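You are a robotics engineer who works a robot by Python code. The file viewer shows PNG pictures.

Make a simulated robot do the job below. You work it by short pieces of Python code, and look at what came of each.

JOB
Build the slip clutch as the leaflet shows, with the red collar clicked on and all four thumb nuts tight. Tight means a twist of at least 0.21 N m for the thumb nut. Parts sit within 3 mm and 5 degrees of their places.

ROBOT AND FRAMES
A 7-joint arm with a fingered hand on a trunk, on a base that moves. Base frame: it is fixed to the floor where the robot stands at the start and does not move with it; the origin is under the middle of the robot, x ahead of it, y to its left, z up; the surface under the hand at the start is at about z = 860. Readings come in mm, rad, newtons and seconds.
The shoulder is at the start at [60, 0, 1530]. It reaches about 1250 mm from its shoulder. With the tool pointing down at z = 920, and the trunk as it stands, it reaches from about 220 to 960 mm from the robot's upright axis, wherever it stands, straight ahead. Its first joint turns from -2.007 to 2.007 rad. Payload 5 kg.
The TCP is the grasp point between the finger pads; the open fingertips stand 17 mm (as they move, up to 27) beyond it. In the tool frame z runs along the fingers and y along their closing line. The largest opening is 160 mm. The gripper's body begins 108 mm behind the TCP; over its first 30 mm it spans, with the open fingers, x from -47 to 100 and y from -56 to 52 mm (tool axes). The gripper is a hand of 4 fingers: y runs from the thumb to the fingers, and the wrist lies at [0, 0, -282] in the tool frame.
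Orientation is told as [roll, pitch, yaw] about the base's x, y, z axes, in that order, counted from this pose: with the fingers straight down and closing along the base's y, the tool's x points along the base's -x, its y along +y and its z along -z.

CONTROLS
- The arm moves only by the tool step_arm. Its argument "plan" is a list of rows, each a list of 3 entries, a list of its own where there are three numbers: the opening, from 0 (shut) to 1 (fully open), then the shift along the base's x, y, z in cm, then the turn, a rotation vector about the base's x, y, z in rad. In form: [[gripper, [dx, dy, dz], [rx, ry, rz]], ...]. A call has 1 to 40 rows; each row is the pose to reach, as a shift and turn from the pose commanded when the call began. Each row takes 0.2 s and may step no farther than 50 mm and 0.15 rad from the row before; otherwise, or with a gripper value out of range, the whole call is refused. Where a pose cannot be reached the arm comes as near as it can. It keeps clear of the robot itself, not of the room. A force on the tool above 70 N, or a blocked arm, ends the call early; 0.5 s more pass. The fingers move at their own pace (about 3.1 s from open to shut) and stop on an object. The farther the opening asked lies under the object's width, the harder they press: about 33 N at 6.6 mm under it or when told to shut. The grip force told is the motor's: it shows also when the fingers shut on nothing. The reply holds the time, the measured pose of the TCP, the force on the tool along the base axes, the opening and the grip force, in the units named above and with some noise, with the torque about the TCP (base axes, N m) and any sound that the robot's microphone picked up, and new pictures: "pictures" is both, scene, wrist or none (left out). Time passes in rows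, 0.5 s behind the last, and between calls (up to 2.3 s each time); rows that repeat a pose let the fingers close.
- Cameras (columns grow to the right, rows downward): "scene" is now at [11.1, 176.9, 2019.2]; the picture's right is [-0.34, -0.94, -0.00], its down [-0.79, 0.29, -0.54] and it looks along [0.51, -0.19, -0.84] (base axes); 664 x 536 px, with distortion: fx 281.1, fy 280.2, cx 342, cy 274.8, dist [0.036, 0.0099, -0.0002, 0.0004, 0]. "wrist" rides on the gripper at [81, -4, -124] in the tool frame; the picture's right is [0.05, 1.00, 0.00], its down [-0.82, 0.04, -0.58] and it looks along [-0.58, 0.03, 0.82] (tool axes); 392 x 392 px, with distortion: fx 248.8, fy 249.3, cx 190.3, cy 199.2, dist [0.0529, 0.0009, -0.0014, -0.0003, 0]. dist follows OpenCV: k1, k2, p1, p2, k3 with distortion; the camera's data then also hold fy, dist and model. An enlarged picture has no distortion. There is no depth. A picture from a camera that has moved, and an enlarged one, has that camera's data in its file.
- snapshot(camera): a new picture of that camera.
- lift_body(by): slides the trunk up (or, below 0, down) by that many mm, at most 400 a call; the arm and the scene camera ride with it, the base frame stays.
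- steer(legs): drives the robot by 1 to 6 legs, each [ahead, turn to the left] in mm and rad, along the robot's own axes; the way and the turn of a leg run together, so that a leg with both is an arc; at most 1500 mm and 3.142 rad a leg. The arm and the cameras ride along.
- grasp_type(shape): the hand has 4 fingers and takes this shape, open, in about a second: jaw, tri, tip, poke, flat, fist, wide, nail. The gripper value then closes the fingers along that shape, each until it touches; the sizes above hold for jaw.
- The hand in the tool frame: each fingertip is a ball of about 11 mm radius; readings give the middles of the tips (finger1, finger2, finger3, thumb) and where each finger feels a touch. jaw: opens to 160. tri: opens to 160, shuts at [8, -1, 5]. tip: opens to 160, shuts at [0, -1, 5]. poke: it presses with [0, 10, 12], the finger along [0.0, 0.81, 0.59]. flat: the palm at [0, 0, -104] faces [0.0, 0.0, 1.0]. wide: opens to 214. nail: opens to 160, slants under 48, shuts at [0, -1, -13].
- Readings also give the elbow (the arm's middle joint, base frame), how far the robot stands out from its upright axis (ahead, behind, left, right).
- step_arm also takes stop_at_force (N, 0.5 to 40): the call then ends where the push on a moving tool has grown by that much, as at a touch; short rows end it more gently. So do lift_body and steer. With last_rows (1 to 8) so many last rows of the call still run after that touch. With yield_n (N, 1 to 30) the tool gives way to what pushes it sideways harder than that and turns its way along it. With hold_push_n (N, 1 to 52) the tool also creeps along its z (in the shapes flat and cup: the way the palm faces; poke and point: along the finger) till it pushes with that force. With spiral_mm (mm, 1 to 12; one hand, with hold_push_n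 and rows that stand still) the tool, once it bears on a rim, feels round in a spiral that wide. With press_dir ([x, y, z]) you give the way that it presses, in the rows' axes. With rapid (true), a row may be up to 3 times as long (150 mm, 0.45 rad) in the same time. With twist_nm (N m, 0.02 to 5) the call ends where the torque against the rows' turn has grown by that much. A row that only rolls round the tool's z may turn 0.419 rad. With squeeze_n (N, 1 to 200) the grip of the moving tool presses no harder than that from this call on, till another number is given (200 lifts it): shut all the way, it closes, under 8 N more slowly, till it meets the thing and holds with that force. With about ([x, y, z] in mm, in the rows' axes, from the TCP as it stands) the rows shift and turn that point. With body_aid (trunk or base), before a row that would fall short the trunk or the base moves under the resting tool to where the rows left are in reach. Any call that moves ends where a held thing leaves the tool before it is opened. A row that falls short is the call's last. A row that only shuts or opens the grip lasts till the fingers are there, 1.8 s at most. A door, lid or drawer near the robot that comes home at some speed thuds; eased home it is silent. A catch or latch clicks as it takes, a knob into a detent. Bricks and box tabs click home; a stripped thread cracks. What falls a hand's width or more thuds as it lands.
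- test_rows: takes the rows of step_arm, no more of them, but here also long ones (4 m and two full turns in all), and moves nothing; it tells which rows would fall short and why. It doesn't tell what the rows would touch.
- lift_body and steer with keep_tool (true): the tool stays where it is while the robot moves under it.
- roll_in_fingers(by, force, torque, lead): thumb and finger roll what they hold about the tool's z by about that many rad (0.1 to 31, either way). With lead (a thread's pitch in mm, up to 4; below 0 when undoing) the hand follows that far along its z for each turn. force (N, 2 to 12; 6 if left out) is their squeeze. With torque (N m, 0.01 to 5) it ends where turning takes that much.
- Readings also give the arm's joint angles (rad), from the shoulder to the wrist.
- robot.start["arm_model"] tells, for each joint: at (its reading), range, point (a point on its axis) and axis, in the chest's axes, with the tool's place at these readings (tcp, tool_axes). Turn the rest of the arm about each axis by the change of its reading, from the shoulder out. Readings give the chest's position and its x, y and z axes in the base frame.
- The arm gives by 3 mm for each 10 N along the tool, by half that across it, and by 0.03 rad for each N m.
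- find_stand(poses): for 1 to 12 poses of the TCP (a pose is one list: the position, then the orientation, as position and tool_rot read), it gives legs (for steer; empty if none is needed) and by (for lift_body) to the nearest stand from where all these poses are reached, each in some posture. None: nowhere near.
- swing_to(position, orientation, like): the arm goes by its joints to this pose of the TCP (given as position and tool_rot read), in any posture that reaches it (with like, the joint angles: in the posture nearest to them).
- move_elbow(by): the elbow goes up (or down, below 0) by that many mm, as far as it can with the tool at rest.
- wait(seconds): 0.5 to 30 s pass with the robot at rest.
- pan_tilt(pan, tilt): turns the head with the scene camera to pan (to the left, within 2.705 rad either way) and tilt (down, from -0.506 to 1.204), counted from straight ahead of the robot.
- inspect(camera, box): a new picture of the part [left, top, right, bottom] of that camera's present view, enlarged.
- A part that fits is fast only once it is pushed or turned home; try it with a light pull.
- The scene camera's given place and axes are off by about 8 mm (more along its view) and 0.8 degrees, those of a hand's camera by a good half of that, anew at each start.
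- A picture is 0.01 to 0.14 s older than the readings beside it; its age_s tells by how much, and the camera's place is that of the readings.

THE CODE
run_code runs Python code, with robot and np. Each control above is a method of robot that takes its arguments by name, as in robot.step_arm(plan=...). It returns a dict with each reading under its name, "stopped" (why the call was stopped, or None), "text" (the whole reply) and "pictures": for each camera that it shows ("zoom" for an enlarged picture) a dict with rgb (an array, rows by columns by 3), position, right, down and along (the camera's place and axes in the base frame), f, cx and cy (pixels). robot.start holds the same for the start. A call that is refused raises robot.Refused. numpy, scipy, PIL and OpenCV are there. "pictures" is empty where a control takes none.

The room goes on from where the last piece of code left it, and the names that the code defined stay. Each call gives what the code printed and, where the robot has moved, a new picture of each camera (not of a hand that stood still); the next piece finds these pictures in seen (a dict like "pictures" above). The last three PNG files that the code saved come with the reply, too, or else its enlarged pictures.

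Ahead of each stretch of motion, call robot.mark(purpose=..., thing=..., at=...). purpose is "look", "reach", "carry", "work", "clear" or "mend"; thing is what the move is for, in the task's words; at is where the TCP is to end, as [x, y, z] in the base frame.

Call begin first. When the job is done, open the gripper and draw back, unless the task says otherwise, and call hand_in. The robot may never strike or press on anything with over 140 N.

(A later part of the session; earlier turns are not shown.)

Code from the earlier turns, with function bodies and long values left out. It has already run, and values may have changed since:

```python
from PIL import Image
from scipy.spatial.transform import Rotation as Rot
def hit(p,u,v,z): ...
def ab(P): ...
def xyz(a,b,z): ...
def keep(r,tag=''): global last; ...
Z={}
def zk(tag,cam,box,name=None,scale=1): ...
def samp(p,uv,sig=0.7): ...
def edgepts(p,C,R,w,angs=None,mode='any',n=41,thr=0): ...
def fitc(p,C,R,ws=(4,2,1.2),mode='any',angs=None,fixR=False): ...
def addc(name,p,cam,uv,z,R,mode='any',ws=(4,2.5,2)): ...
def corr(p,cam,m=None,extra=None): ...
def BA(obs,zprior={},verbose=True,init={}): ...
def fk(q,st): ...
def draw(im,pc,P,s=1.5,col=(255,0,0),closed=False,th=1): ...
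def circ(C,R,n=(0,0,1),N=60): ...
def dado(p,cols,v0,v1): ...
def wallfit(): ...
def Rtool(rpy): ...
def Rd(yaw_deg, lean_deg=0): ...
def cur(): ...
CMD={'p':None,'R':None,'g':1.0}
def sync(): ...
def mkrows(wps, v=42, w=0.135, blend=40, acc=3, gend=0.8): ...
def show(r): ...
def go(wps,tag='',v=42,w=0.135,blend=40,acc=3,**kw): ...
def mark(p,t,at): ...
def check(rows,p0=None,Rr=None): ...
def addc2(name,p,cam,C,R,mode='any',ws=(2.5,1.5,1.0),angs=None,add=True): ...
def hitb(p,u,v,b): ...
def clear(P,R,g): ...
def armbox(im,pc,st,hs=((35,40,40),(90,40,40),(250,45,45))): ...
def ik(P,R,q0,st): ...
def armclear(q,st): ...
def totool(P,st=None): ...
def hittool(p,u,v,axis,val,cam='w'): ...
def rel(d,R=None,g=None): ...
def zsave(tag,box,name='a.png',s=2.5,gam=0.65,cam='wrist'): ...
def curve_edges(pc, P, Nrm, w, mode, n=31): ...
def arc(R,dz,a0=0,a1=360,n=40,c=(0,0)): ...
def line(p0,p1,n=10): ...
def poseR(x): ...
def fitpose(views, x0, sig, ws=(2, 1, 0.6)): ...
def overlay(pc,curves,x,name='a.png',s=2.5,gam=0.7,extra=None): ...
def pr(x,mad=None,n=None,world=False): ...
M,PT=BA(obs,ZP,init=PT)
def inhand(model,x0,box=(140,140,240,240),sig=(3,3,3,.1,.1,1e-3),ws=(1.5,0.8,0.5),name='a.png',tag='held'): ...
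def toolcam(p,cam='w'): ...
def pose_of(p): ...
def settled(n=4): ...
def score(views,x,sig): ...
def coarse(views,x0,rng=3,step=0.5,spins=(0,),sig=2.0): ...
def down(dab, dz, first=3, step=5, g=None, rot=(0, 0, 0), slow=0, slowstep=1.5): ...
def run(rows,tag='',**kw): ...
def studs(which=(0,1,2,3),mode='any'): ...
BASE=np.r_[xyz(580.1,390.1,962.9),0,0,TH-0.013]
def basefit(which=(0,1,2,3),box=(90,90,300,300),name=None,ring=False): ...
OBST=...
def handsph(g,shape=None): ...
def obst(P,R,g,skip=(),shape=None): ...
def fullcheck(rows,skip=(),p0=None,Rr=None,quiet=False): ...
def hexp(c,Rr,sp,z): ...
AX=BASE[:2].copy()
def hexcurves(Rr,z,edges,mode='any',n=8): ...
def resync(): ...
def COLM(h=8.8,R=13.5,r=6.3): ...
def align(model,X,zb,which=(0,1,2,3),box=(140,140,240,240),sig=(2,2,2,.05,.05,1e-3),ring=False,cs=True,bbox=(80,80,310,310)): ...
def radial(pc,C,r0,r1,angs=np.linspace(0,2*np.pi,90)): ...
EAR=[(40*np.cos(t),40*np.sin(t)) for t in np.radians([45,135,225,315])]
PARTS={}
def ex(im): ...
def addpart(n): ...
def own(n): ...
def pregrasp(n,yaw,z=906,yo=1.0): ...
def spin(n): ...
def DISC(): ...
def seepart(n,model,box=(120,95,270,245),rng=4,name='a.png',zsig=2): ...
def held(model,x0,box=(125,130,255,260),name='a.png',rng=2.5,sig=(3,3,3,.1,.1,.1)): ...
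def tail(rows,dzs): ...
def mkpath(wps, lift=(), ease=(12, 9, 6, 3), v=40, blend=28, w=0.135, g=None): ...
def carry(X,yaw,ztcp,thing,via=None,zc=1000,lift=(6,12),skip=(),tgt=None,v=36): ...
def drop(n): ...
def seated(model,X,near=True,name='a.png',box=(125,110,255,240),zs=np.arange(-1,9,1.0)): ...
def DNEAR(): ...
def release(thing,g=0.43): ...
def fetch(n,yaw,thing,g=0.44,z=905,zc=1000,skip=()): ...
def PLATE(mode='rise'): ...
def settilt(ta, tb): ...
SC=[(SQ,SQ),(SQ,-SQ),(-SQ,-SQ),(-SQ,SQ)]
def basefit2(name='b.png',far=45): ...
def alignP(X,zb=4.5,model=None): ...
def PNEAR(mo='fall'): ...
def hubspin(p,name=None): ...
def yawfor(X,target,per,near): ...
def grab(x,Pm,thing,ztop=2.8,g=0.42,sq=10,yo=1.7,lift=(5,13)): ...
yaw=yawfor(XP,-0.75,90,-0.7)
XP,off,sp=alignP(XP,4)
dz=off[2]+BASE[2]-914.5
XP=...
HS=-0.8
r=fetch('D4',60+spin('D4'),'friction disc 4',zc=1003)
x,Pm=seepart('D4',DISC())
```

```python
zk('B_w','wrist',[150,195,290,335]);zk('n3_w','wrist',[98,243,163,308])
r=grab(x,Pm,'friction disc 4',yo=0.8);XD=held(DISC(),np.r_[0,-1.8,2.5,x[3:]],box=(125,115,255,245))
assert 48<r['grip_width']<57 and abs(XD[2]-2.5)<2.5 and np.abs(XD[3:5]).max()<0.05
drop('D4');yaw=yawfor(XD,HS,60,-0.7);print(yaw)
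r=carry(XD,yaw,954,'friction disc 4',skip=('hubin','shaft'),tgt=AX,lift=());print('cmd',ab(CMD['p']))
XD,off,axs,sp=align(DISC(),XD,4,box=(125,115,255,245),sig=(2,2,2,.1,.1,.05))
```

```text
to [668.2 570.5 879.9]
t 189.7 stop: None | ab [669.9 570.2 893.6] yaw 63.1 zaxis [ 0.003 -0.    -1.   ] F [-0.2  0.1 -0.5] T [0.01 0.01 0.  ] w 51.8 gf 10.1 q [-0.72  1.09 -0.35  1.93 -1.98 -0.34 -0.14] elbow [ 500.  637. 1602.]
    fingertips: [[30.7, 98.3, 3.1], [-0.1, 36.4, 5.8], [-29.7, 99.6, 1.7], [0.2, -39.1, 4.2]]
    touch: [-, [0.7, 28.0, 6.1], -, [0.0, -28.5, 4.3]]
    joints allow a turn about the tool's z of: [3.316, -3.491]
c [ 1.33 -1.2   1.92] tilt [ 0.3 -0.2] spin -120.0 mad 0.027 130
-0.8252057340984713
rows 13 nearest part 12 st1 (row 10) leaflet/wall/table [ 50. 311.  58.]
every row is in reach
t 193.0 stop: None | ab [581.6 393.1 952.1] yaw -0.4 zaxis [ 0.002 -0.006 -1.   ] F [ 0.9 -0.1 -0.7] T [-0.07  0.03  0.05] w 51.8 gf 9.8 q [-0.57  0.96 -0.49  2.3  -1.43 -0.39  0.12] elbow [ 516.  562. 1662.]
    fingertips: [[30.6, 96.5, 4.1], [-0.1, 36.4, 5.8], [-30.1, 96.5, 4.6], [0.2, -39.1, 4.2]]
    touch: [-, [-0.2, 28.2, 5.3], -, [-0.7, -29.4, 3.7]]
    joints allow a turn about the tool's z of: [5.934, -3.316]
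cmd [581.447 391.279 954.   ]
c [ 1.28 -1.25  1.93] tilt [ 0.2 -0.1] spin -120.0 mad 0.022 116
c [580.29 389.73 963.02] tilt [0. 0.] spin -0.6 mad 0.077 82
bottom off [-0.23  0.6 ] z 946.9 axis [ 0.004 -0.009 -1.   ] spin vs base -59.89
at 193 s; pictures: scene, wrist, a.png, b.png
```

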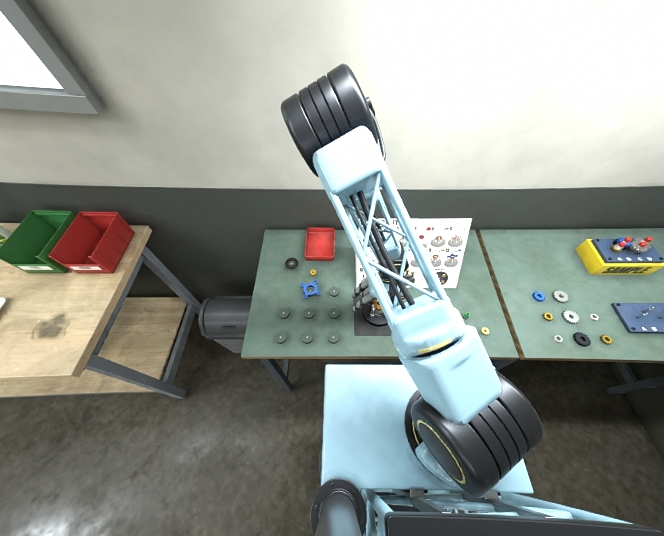

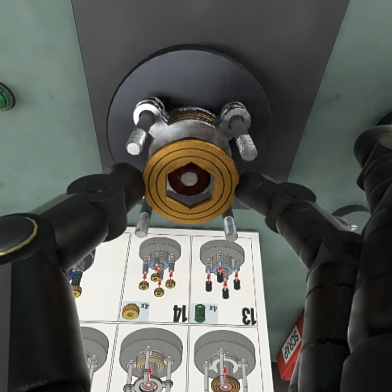

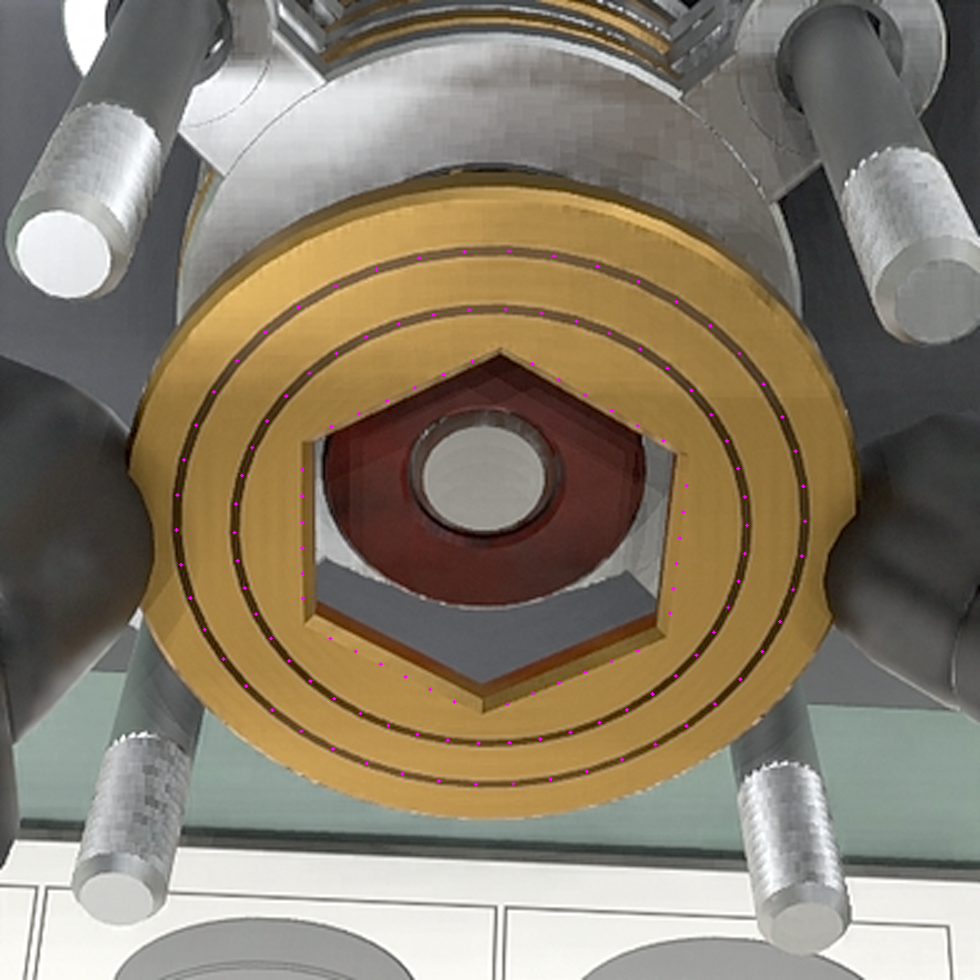

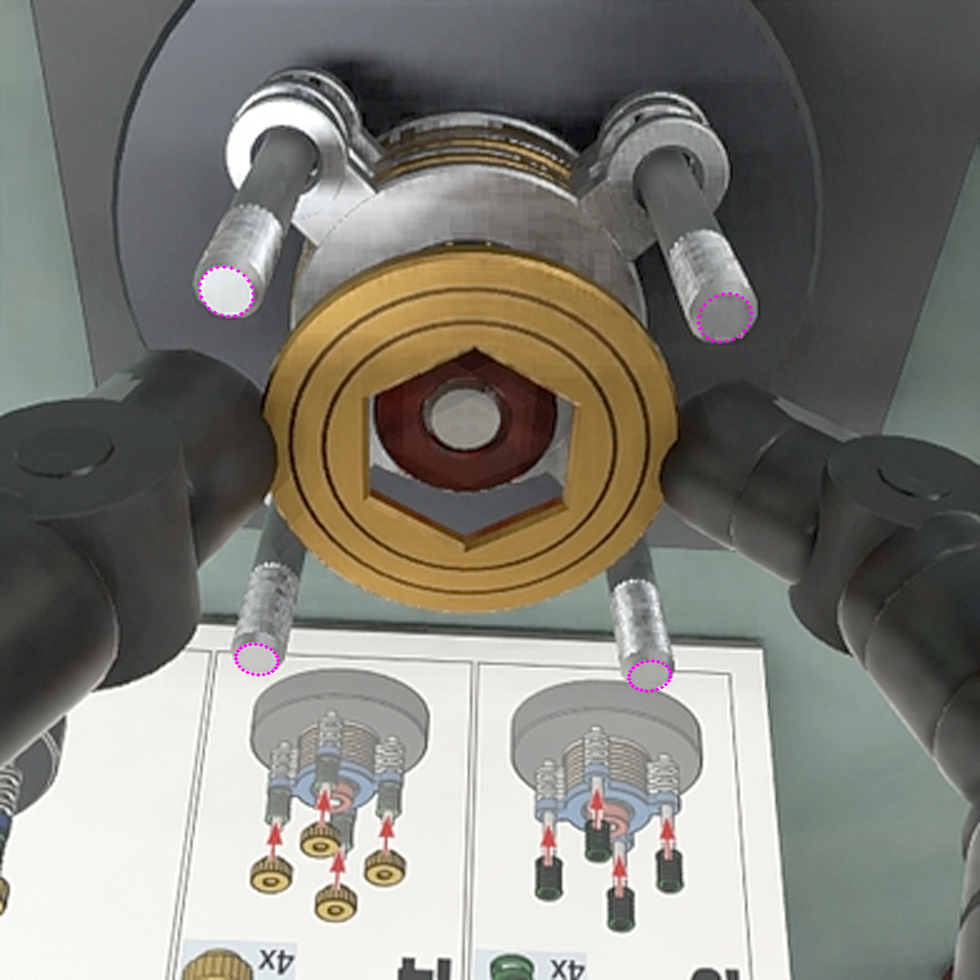

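```python
dz=off[2]+BASE[2]-918.7
mark('carry','friction disc 4',CMD['p']-[0,0,dz])
r=run(down((0.2,-0.65),dz,first=1.5,step=4),'D4_down',stop_at_force=5)
if r['position'][2]<929:
    r=release('friction disc 4');seated(DNEAR(),np.r_[XD[:5],-np.pi/2],zs=np.arange(-1,6,.5))
else: XD,off,axs,sp=align(DISC(),XD,4,box=(125,115,255,245),sig=(2,2,2,.1,.1,.05))
pc=corr(Z['B_w'],'w')
def BLUE(): return [(*arc(5.3,0,n=18,c=c),'any') for c in EAR]+[(*arc(17.8,0,n=40),'any')]
xb_=coarse([(pc,BLUE())],PARTS['B'],rng=3,step=.6,spins=np.radians([-2,-1,0,1,2]),sig=1.);xb_,mad,k=fitpose([(pc,BLUE())],xb_,[3,3,2,1e-4,1e-4,.05],(.8,.5));pr(xb_,mad,k,True);overlay(pc,BLUE(),xb_,'b.png')
```

```text
t 195.1 stop: None | ab [583.6 392.  924.2] yaw -0.6 zaxis [ 0.004 -0.005 -1.   ] F [-0.3 -0.2 -0.9] T [ 0.01  0.02 -0.02] w 51.8 gf 9.6 q [-0.57  1.03 -0.48  2.27 -1.33 -0.41  0.04] elbow [ 532.  569. 1636.]
    fingertips: [[30.6, 96.5, 4.1], [-0.1, 36.4, 5.8], [-30.1, 96.5, 4.6], [0.2, -39.1, 4.2]]
    touch: [-, [-0.3, 29.2, 6.8], -, [0.2, -28.1, 4.3]]
    joints allow a turn about the tool's z of: [6.109, -3.316]
t 196.8 stop: None | ab [583.6 391.7 924.4] yaw -0.4 zaxis [ 0.004 -0.006 -1.   ] F [ 0.8  0.8 -0.2] T [ 0.02 -0.01 -0.03] w 68.5 gf 0.1 q [-0.57  1.03 -0.48  2.27 -1.33 -0.41  0.04] elbow [ 531.  568. 1631.]
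    mean force: [0.23, 0.11, -0.16]
    fingertips: [[29.7, 123.4, -12.7], [0.4, 44.8, 5.5], [-29.9, 122.6, -11.8], [-0.8, -47.1, 4.0]]
    joints allow a turn about the tool's z of: [6.109, -3.316]
c [580.47 389.99 963.78] tilt [0. 0.] spin -0.6 mad 0.068 82
top off [ 0.88 -0.04] z 921.0 axis [-0.001 -0.001 -1.   ] mad 0.016
c [682.06 666.78 880.67] tilt [0. 0.] spin 15.3 mad 0.047 101
at 197 s; pictures: scene, wrist, a.png, b.png
```

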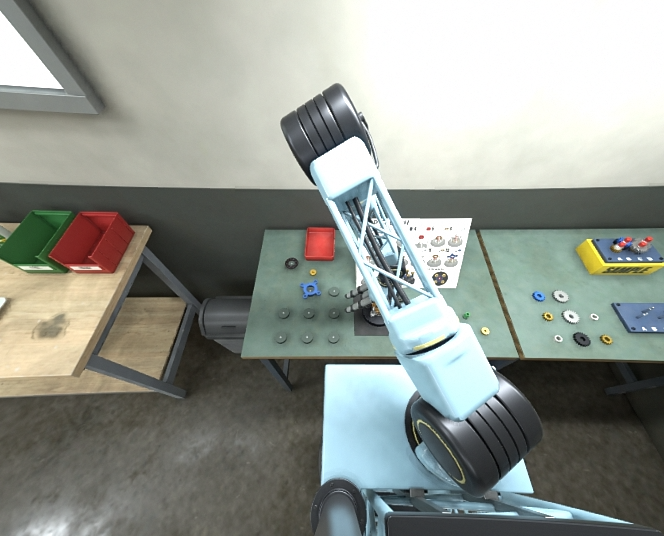

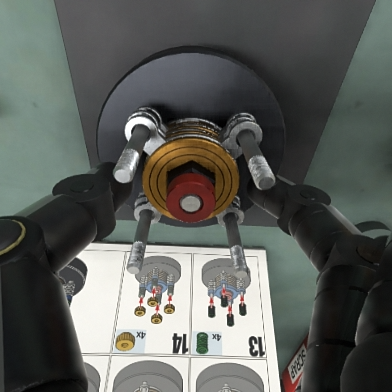

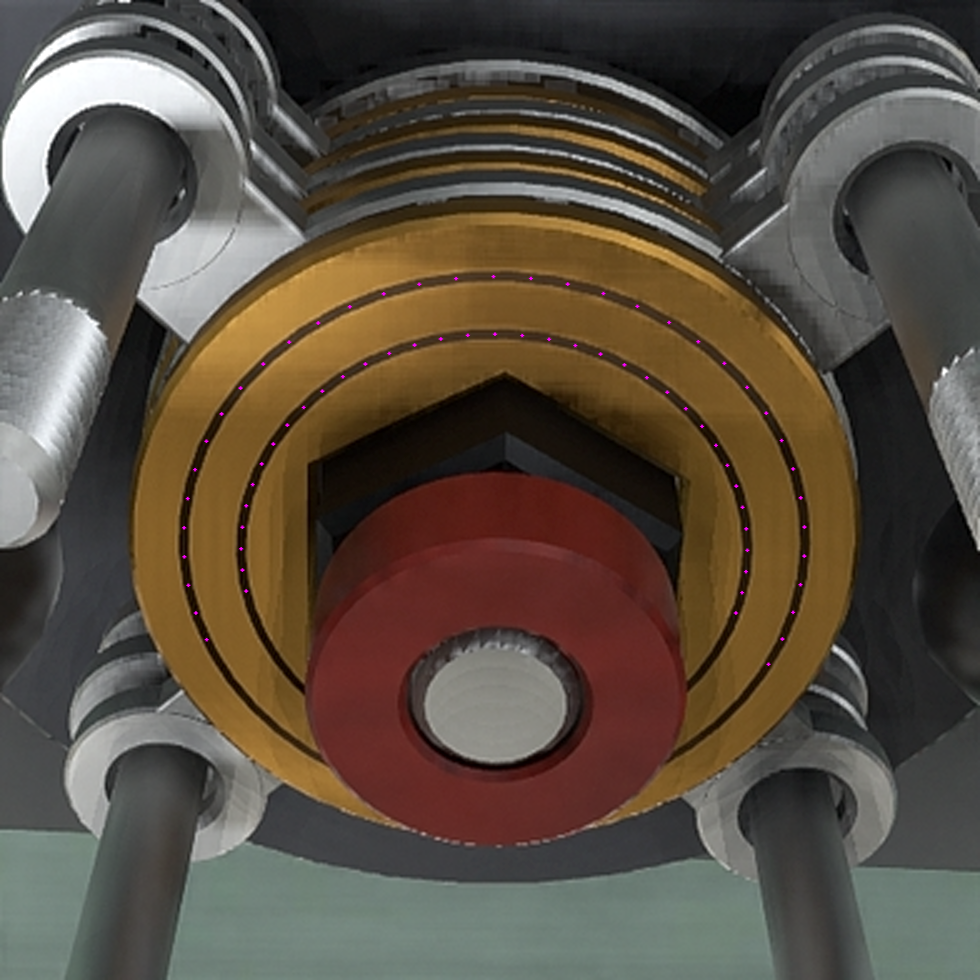

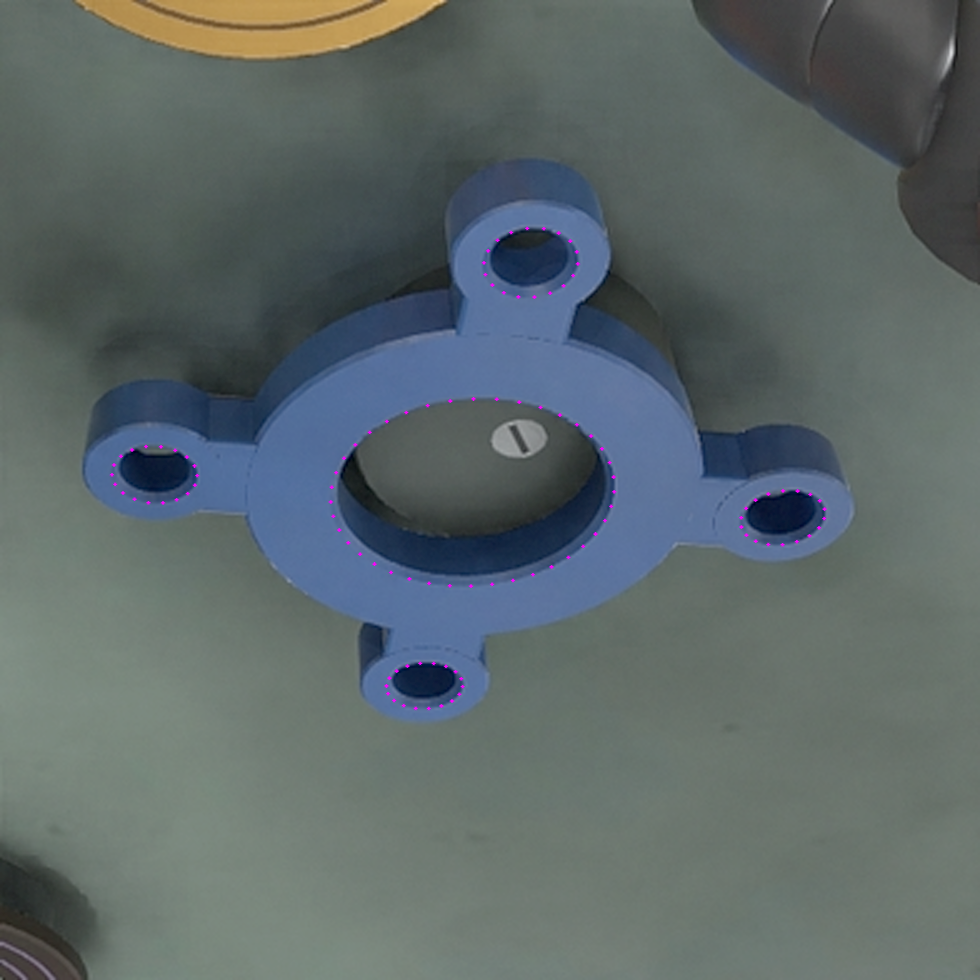

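```python
PARTS['B']=(xb_+PARTS['B'])/2;PARTS['B'][5]=xb_[5]
r=fetch('B',spin('B'),'blue pressure plate',z=908,zc=1003);x,Pm=seepart('B',BLUE(),box=(115,90,265,240))
```

```text
rows 16 nearest part 16 st1 (row 0) leaflet/wall/table [ 88. 291.  31.]
every row is in reach
t 200.3 stop: None | ab [681.9 668.7 907. ] yaw 15.5 zaxis [ 0.004  0.002 -1.   ] F [-0.5 -0.1 -0.1] T [-0.01  0.01  0.  ] w 69.5 gf 0.1 q [-0.98  1.16 -0.54  1.8  -1.98 -0.54  0.92] elbow [ 432.  720. 1576.]
    fingertips: [[30.2, 121.6, -11.5], [0.5, 47.0, 6.1], [-29.8, 124.5, -14.6], [-0.8, -47.1, 4.0]]
    joints allow a turn about the tool's z of: [2.094, -4.538]
cmd [680.9 668.  908. ]
c [ 0.95 -2.23 25.96] tilt [-0.   0.2] spin -179.8 mad 0.054 108
world [681.  666.2 881.6] tcp [681.2 668.5 907.6]
at 200 s; pictures: scene, wrist, a.png
```

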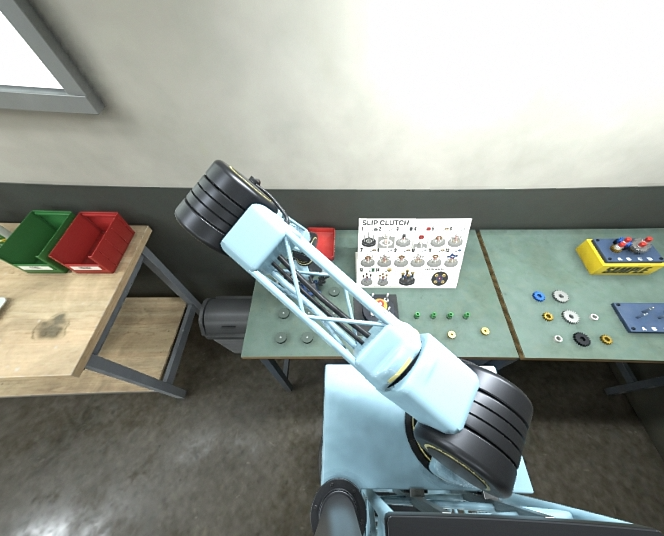

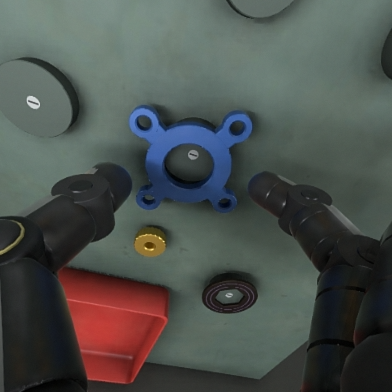

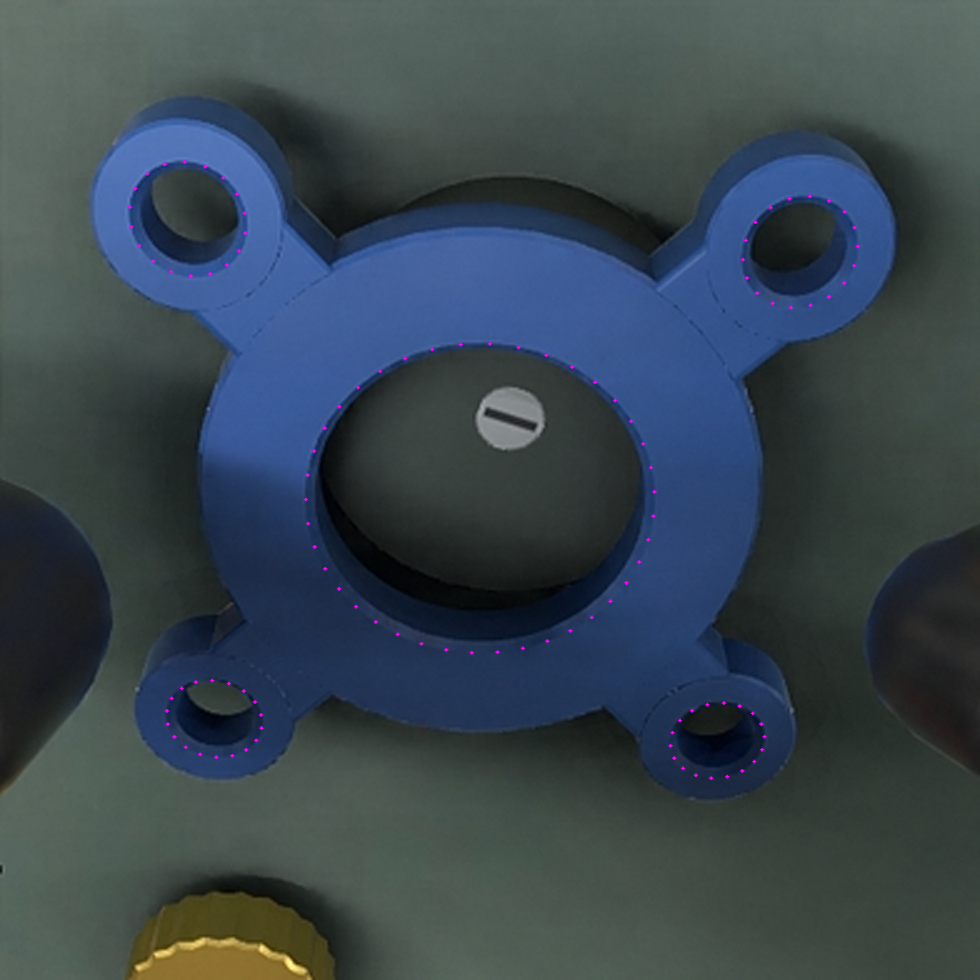

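```python
zk('n3_w2','wrist',[117,208,183,274])
r=grab(x,Pm,'blue pressure plate',ztop=0.6,sq=14);XP=held(BLUE(),np.r_[0,-1.8,0.3,x[3:]],box=(110,105,270,265))
assert 48<r['grip_width']<57 and abs(XP[2]-0.3)<2.5 and np.abs(XP[3:5]).max()<0.05
drop('B');yaw=yawfor(XP,-0.75,90,-0.7);print(yaw)
r=carry(XP,yaw,977,'blue pressure plate',skip=('hubin','shaft'),zc=1010,tgt=AX,lift=());print('cmd',ab(CMD['p']))
XP,off,sp=alignP(XP,8,BLUE())
```

```text
to [680.7 667.6 882.5]
t 203.5 stop: None | ab [680.4 669.5 896.3] yaw 15.5 zaxis [ 0.006  0.003 -1.   ] F [-0.7 -0.  -1.8] T [-0.01  0.01  0.02] w 52.4 gf 14.1 q [-0.97  1.18 -0.53  1.79 -1.96 -0.53  0.91] elbow [ 436.  723. 1567.]
    fingertips: [[30.2, 97.9, 3.2], [-0.8, 36.2, 5.8], [-29.5, 99.7, 2.7], [0.4, -38.9, 4.0]]
    touch: [-, [0.0, 28.7, 6.9], -, [0.0, -29.6, 3.9]]
    joints allow a turn about the tool's z of: [2.094, -4.538]
c [ 0.42 -1.56  0.32] tilt [0.2 0.3] spin -179.6 mad 0.064 104
-0.3503045132305971
rows 13 nearest part 14 st1 (row 12) leaflet/wall/table [ 93. 313.  62.]
every row is in reach
t 206.9 stop: None | ab [579.4 393.  975.5] yaw -0.2 zaxis [ 0.002 -0.004 -1.   ] F [-0.4 -0.5 -1.6] T [ 0.03 -0.01 -0.02] w 52.5 gf 14.0 q [-0.55  0.9  -0.46  2.32 -1.52 -0.35  0.18] elbow [ 506.  543. 1690.]
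    fingertips: [[30.1, 94.9, 3.7], [-0.8, 36.2, 5.8], [-30.2, 97.4, 3.1], [0.4, -38.9, 4.0]]
    touch: [-, [0.1, 27.9, 5.7], -, [0.1, -30.3, 4.4]]
    joints allow a turn about the tool's z of: [2.793, -3.142]
cmd [580.533 391.661 977.   ]
c [ 0.22 -1.58  0.33] tilt [0.2 0.4] spin -179.5 mad 0.055 97
c [579.75 391.17 963.19] tilt [-0.  0.] spin -0.6 mad 0.045 54
bottom off [-0.79  0.69] z 967.3 axis [-0.005 -0.006 -1.   ] spin vs base -0.02
at 207 s; pictures: scene, wrist, a.png, b.png
```

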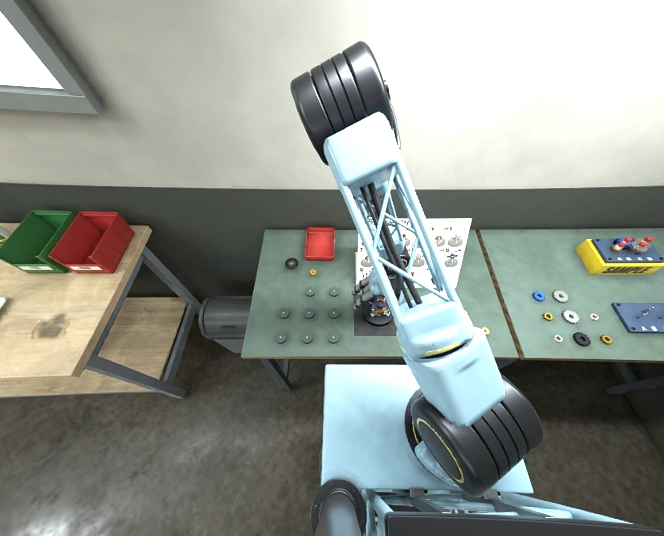

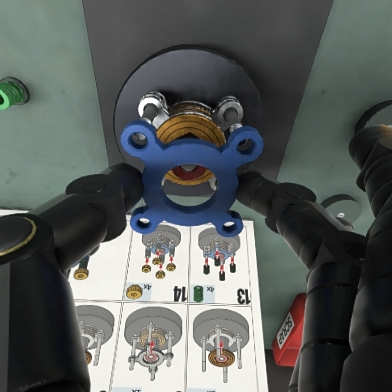

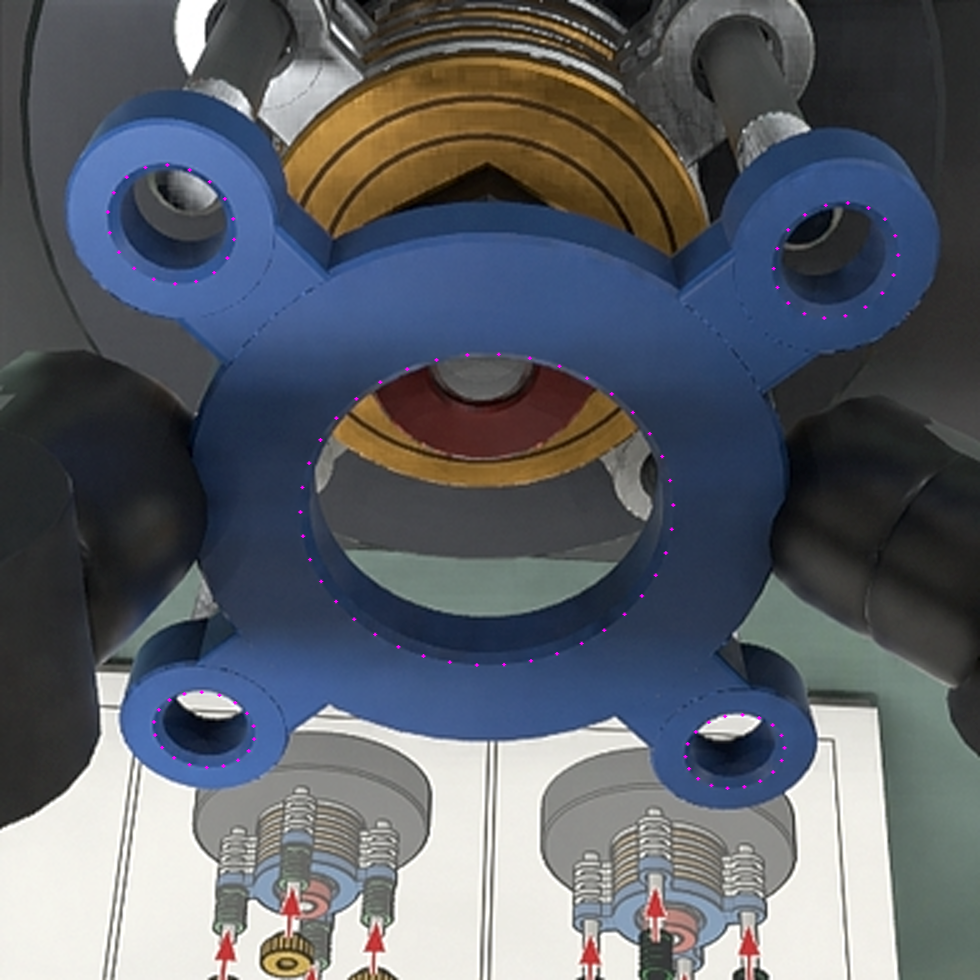

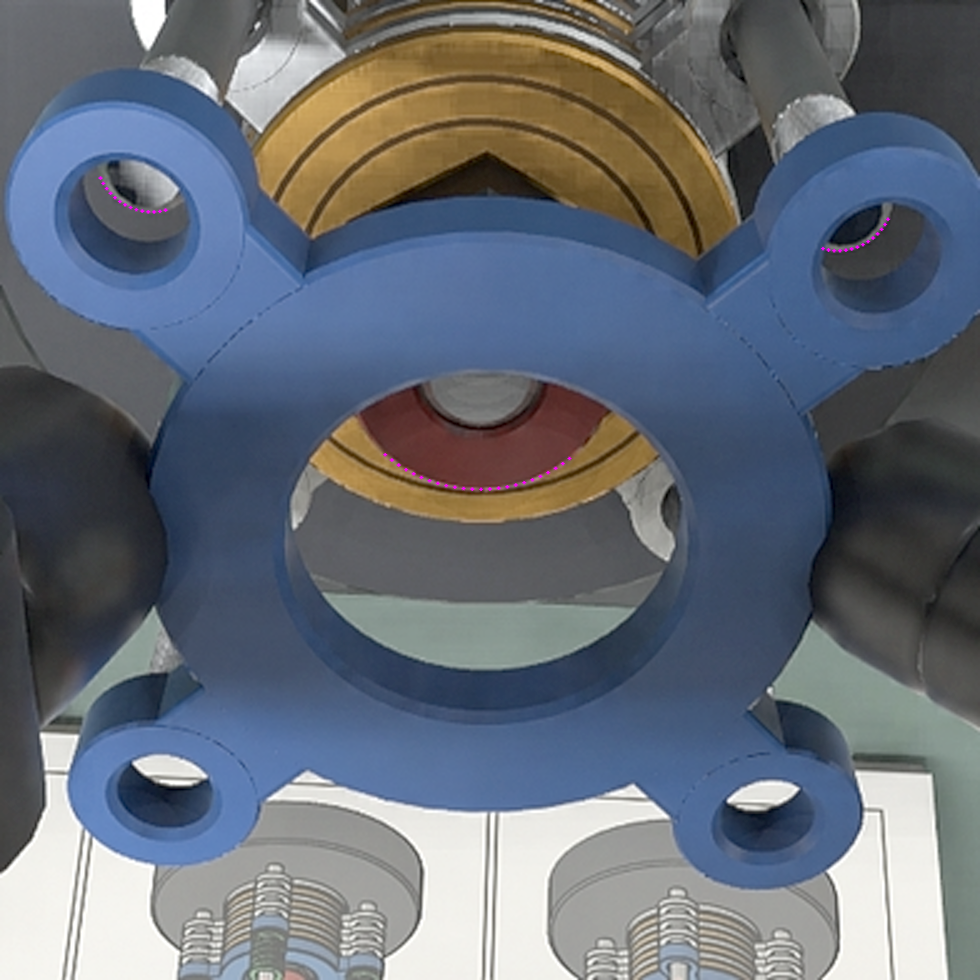

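```python
dz=off[2]+BASE[2]-921.8
mark('carry','blue pressure plate',CMD['p']-[0,0,dz])
r=run(down((0.6,-0.7),dz,first=1.5,step=4.5),'B_down',stop_at_force=5)
if r['position'][2]<934:
    r=release('blue pressure plate');seated(PNEAR(),np.r_[XP[:5],XP[5]+0.5*np.pi],box=(110,100,270,260),zs=np.arange(-1,6,.5))
else: XP=held(BLUE(),XP,box=(110,105,270,265),rng=0)
im=Image.fromarray(Z['n3_w2']['rgb']).resize((784,784),Image.LANCZOS);im.save('b.png')
```

```text
t 209.5 stop: None | ab [582.3 391.7 929.7] yaw -0.2 zaxis [ 0.002 -0.004 -1.   ] F [ 0.3 -0.1 -2.6] T [-0.05  0.02 -0.01] w 52.5 gf 13.8 q [-0.54  1.   -0.44  2.27 -1.34 -0.38  0.03] elbow [ 533.  553. 1643.]
    fingertips: [[30.1, 94.9, 3.7], [-0.8, 36.2, 5.8], [-30.2, 97.4, 3.1], [0.4, -38.9, 4.0]]
    touch: [-, [0.1, 28.9, 6.4], -, [0.8, -28.5, 4.3]]
    joints allow a turn about the tool's z of: [6.109, -3.316]
t 211.2 stop: None | ab [580.9 390.6 931.8] yaw -0.2 zaxis [ 0.002 -0.004 -1.   ] F [-0.1 -0.3  0.6] T [-0.   -0.01 -0.03] w 68.2 gf 0.0 q [-0.54  1.   -0.44  2.27 -1.34 -0.38  0.03] elbow [ 532.  551. 1647.]
    mean force: [-0.19, -0.04, -0.46]
    fingertips: [[30.0, 124.2, -13.6], [0.0, 45.2, 6.0], [-30.6, 117.1, -8.1], [0.1, -46.3, 4.2]]
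    joints allow a turn about the tool's z of: [6.109, -3.316]
c [579.74 390.44 963.78] tilt [0. 0.] spin -0.8 mad 0.057 81
top off [-0.04  0.36] z 929.6 axis [-0.003 -0.001 -1.   ] mad 0.142
at 211 s; pictures: scene, wrist, a.png, b.png
```

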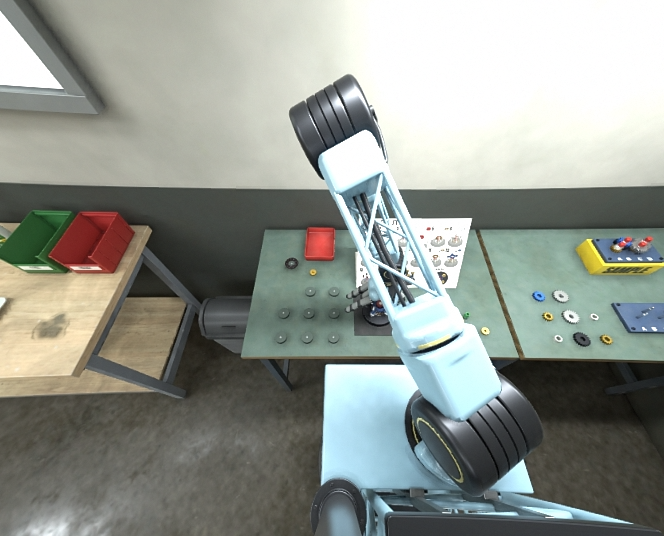

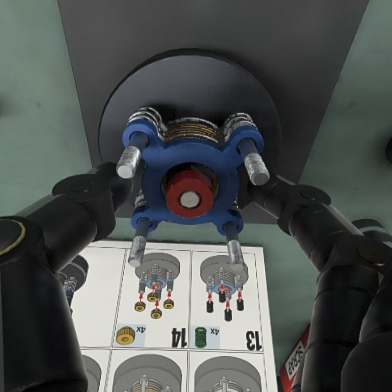

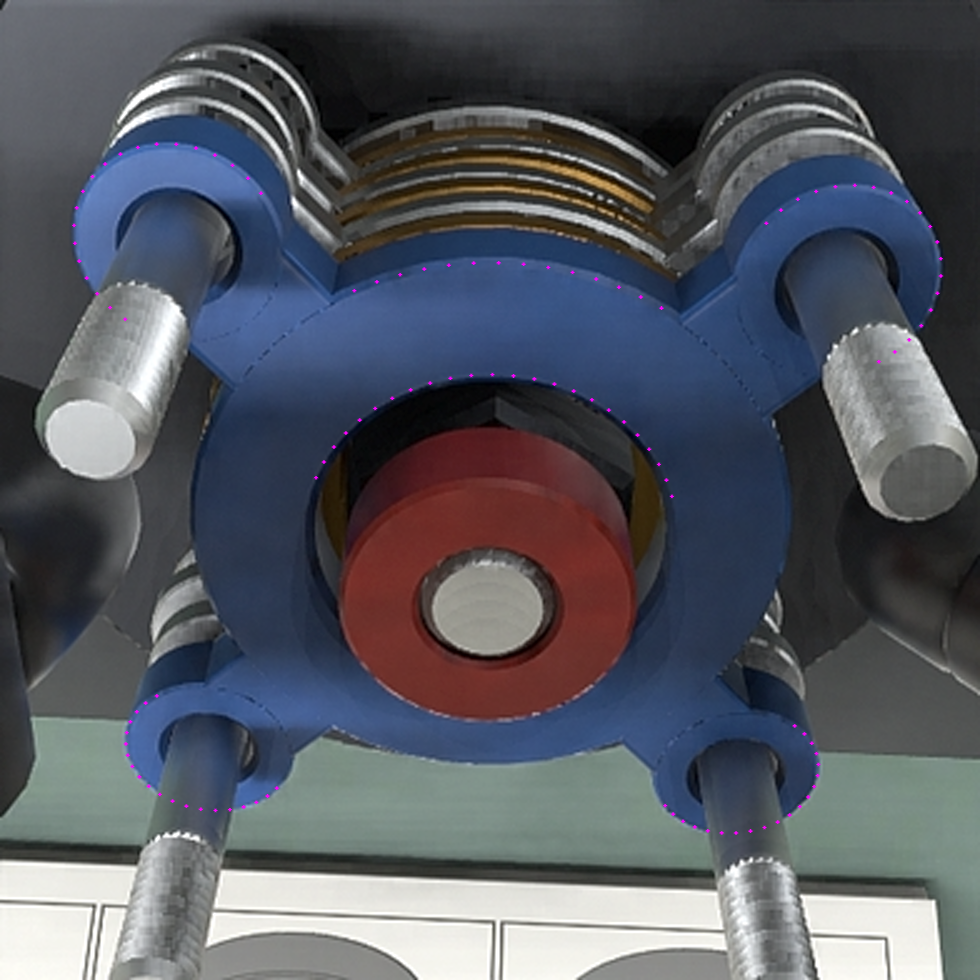

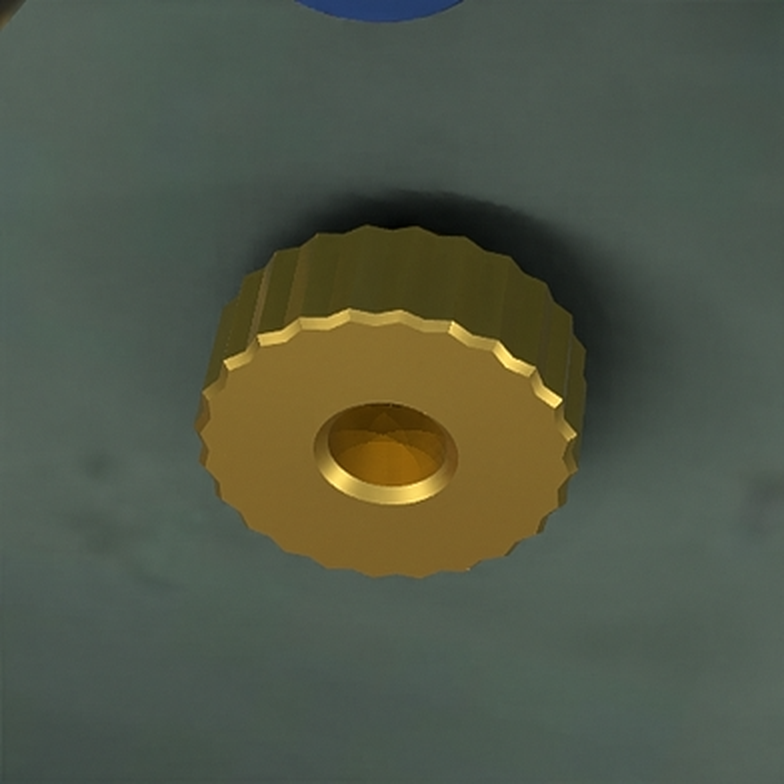

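```python
OBST['stack']=(580.1,390.1,30,930)
STUD=[BASE[:3]+poseR(BASE)@np.array([c[0],c[1],0]) for c in SC]
def fetch2(Pw,yaw,thing,g,z,zc=1000,skip=(),yo=1.7,via=None,g1=None):
    R=Rd(yaw);P=np.array(Pw,float)+R@np.array([0,yo,0]);P[2]=z
    a0=ab(CMD['p']);t=ab(P);dv=t[:2]-a0[:2];L=np.linalg.norm(dv);m=a0[:2]+dv/L*min(100,0.6*L)
    Rm=Rot.from_matrix(np.array([CMD['R'],R])).mean().as_matrix()
    wps=[(xyz(a0[0],a0[1],zc+6),None,g1 if g1 is not None else CMD['g'])]+(via or [(xyz(m[0],m[1],zc),Rm,g)])+[(P,R,g)]
    rows=mkpath(wps,ease=(10,7,4,2),v=38,blend=24);ok=fullcheck(rows,tuple(skip));t=robot.test_rows(plan=rows)['text'].split('\n')[0];print(t)
    if ok<2 or not t.startswith('every'): raise Exception('path not clear')
    mark('reach',thing,P);r=run(rows,thing+' pre');print('cmd',ab(CMD['p']).round(1));return r
r=fetch2(PT['sp1']+xyz(0.5,0,0),45,'spring 1',0.2,912,zc=1003,skip=('sp1','stack','base'),g1=0.38)
p=zsave('sp_a',[155,125,225,195],gam=0.8)
```

```text
rows 14 nearest part 10 st2 (row 7) leaflet/wall/table [102. 388.  35.]
every row is in reach
t 214.4 stop: None | ab [557.  238.9 910.5] yaw 45.2 zaxis [-0.001 -0.002 -1.   ] F [-0.4  0.1  0.1] T [ 0.01 -0.    0.01] w 32.0 gf 0.1 q [-0.31  1.11 -0.56  2.28 -1.25 -0.52 -1.13] elbow [ 592.  460. 1596.]
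    fingertips: [[30.1, 125.6, -15.2], [0.5, 26.8, 5.5], [-29.8, 125.0, -15.5], [-0.5, -28.5, 3.9]]
    joints allow a turn about the tool's z of: [6.283, -2.094]
cmd [557.9 239.9 912. ]
at 214 s; pictures: scene, wrist, a.png
```

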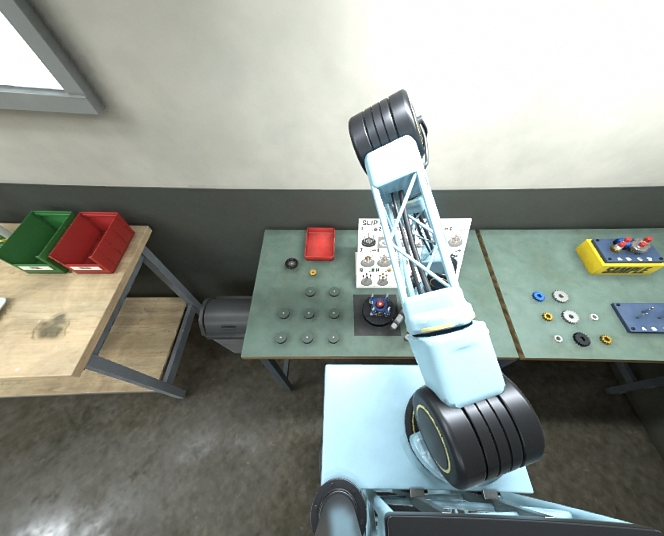

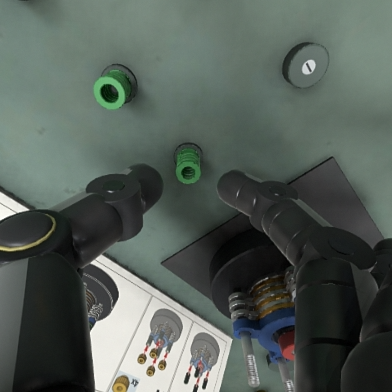

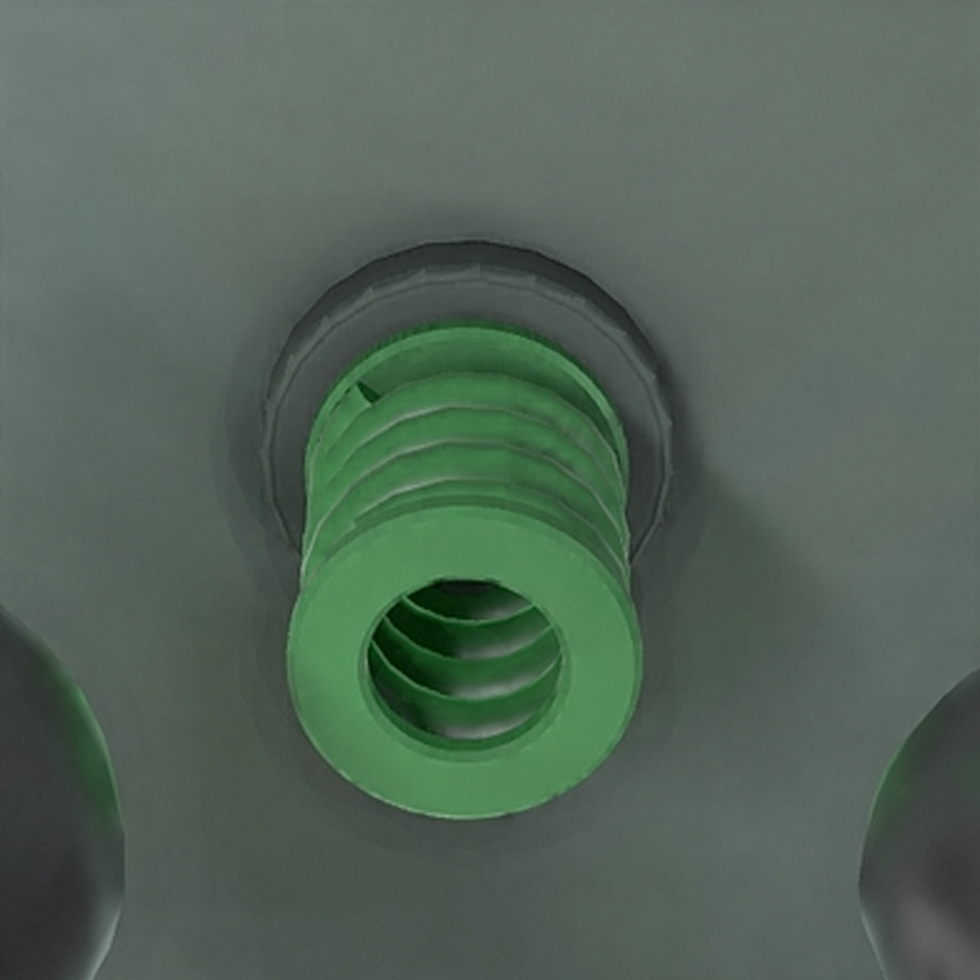

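```python
p=Z['sp_a'];pc=corr(p,'w');Ph,Rh=pose_of(p);xa=np.arctan2(Rh[1,0],Rh[0,0]);GRN=(-0.6,1,-0.6)
ft=fitc(pc,hit(pc,464/2.5,660/2.5,885.6),8.3,(1,.5),GRN,xa+np.radians(np.linspace(95,265,40)));print('top',ab(ft['C']),ft['R'],ft['mad'])
fb=fitc(pc,hit(pc,467/2.5,470/2.5,863.5),8.3,(1,.5),GRN,xa+np.radians(np.linspace(-80,80,40)));print('bottom',ab(fb['C']),fb['R'],fb['mad'])
o=pc['position'];d=fb['C']-o;t=((ft['C'][:2]-o[:2])@d[:2])/(d[:2]@d[:2]);print('bottom edge',ab(o+t*d),fb['R']*t)
fp=fitc(pc,hit(pc,467/2.5,430/2.5,860),10.7,(1,.5),'rise',xa+np.radians(np.linspace(-70,70,40)));print('pad foot',ab(fp['C']),fp['R'],fp['mad'])
fi=fitc(pc,ft['C'],4.7,(.6,.3),'rise',xa+np.radians(np.linspace(-70,70,30)));print('bore',fi['R'])
print('tool',Rh.T@(ft['C']-Ph),ab(Ph))
```

```text
top [559.317 239.031 885.6  ] 8.562328027342275 0.041245109194863794
bottom [559.63  239.333 863.5  ] 8.618579986659759 0.017938933840495608
bottom edge [559.336 239.013 864.393] 8.573307685969318
pad foot [559.321 238.996 860.   ] 11.037878161302821 0.03125957200176899
bore 4.718135532920856
tool [-2.006 -2.246 25.143] [556.338 239.285 910.746]
at 214 s; pictures: none, as the robot has not moved
```

```python
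def SPR(): return [(*arc(8.55,0,125,235,24),GRN),(*arc(8.55,21.2,-65,65,24),GRN),(*arc(4.72,0.2,-60,60,14),'rise')]
def seeround(Pw,model,box,rng=4,name='a.png'):
    p=zk('see','wrist',box);tc=toolcam(p);Ph,Rh=pose_of(p);Pm=(Ph+np.array(last['position']))/2
    c=Rh.T@(Pw-Pm);up=Rh.T@np.array([0,0,-1.]);x0=coarse([(tc,model)],np.r_[c,-up[1],up[0],0],rng=rng,step=0.5,sig=2.5)
    x,mad,k=fitpose([(tc,model)],x0,[3,3,.5,.003,.003,1e-3],(1.,.6,.3));pr(x,mad,k);overlay(tc,model,x,name,gam=.8)
    print('world',ab(Pm+Rh@x[:3]).round(1),'tcp',ab(Pm).round(1));return x,Pm
for n in('sp1','sp2','sp3','sp4'): PT[n]=np.r_[(PT[n]+xyz(0.5,0.2,0))[:2],885.8]
x,Pm=seeround(PT['sp1'],SPR(),(155,125,225,195))
r=grab(x,Pm,'spring 1',ztop=-1.2,g=0.17,sq=6,yo=1.2,lift=(5,13,23))
XS=held(SPR(),np.r_[0,-1.2,-1.5,0,0,0],box=(155,140,225,210),sig=(3,3,1.5,.1,.1,1e-3))
```

```text
c [-1.87 -2.25 24.88] tilt [-0.1 -0.2] spin 0.0 mad 0.044 62
world [559.6 238.7 885.7] tcp [556.7 239.1 910.6]
to [559.7 240.3 885.4]
t 217.4 stop: None | ab [560.5 240.4 907.9] yaw 45.2 zaxis [ 0.001 -0.004 -1.   ] F [-0.5 -0.2 -0.8] T [ 0.04 -0.02  0.01] w 12.5 gf 5.5 q [-0.3   1.11 -0.55  2.27 -1.25 -0.51 -1.13] elbow [ 590.  460. 1599.]
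    fingertips: [[30.4, 102.0, 0.0], [-0.8, 15.3, 5.7], [-30.2, 101.9, 0.1], [0.2, -18.2, 3.6]]
    touch: [-, [0.6, 6.6, 6.4], -, [-1.3, -8.4, 4.3]]
    joints allow a turn about the tool's z of: [6.283, -2.094]
c [ 0.05 -1.06 -1.03] tilt [1.8 0.7] spin -0.0 mad 0.028 62
at 217 s; pictures: scene, wrist, a.png
```

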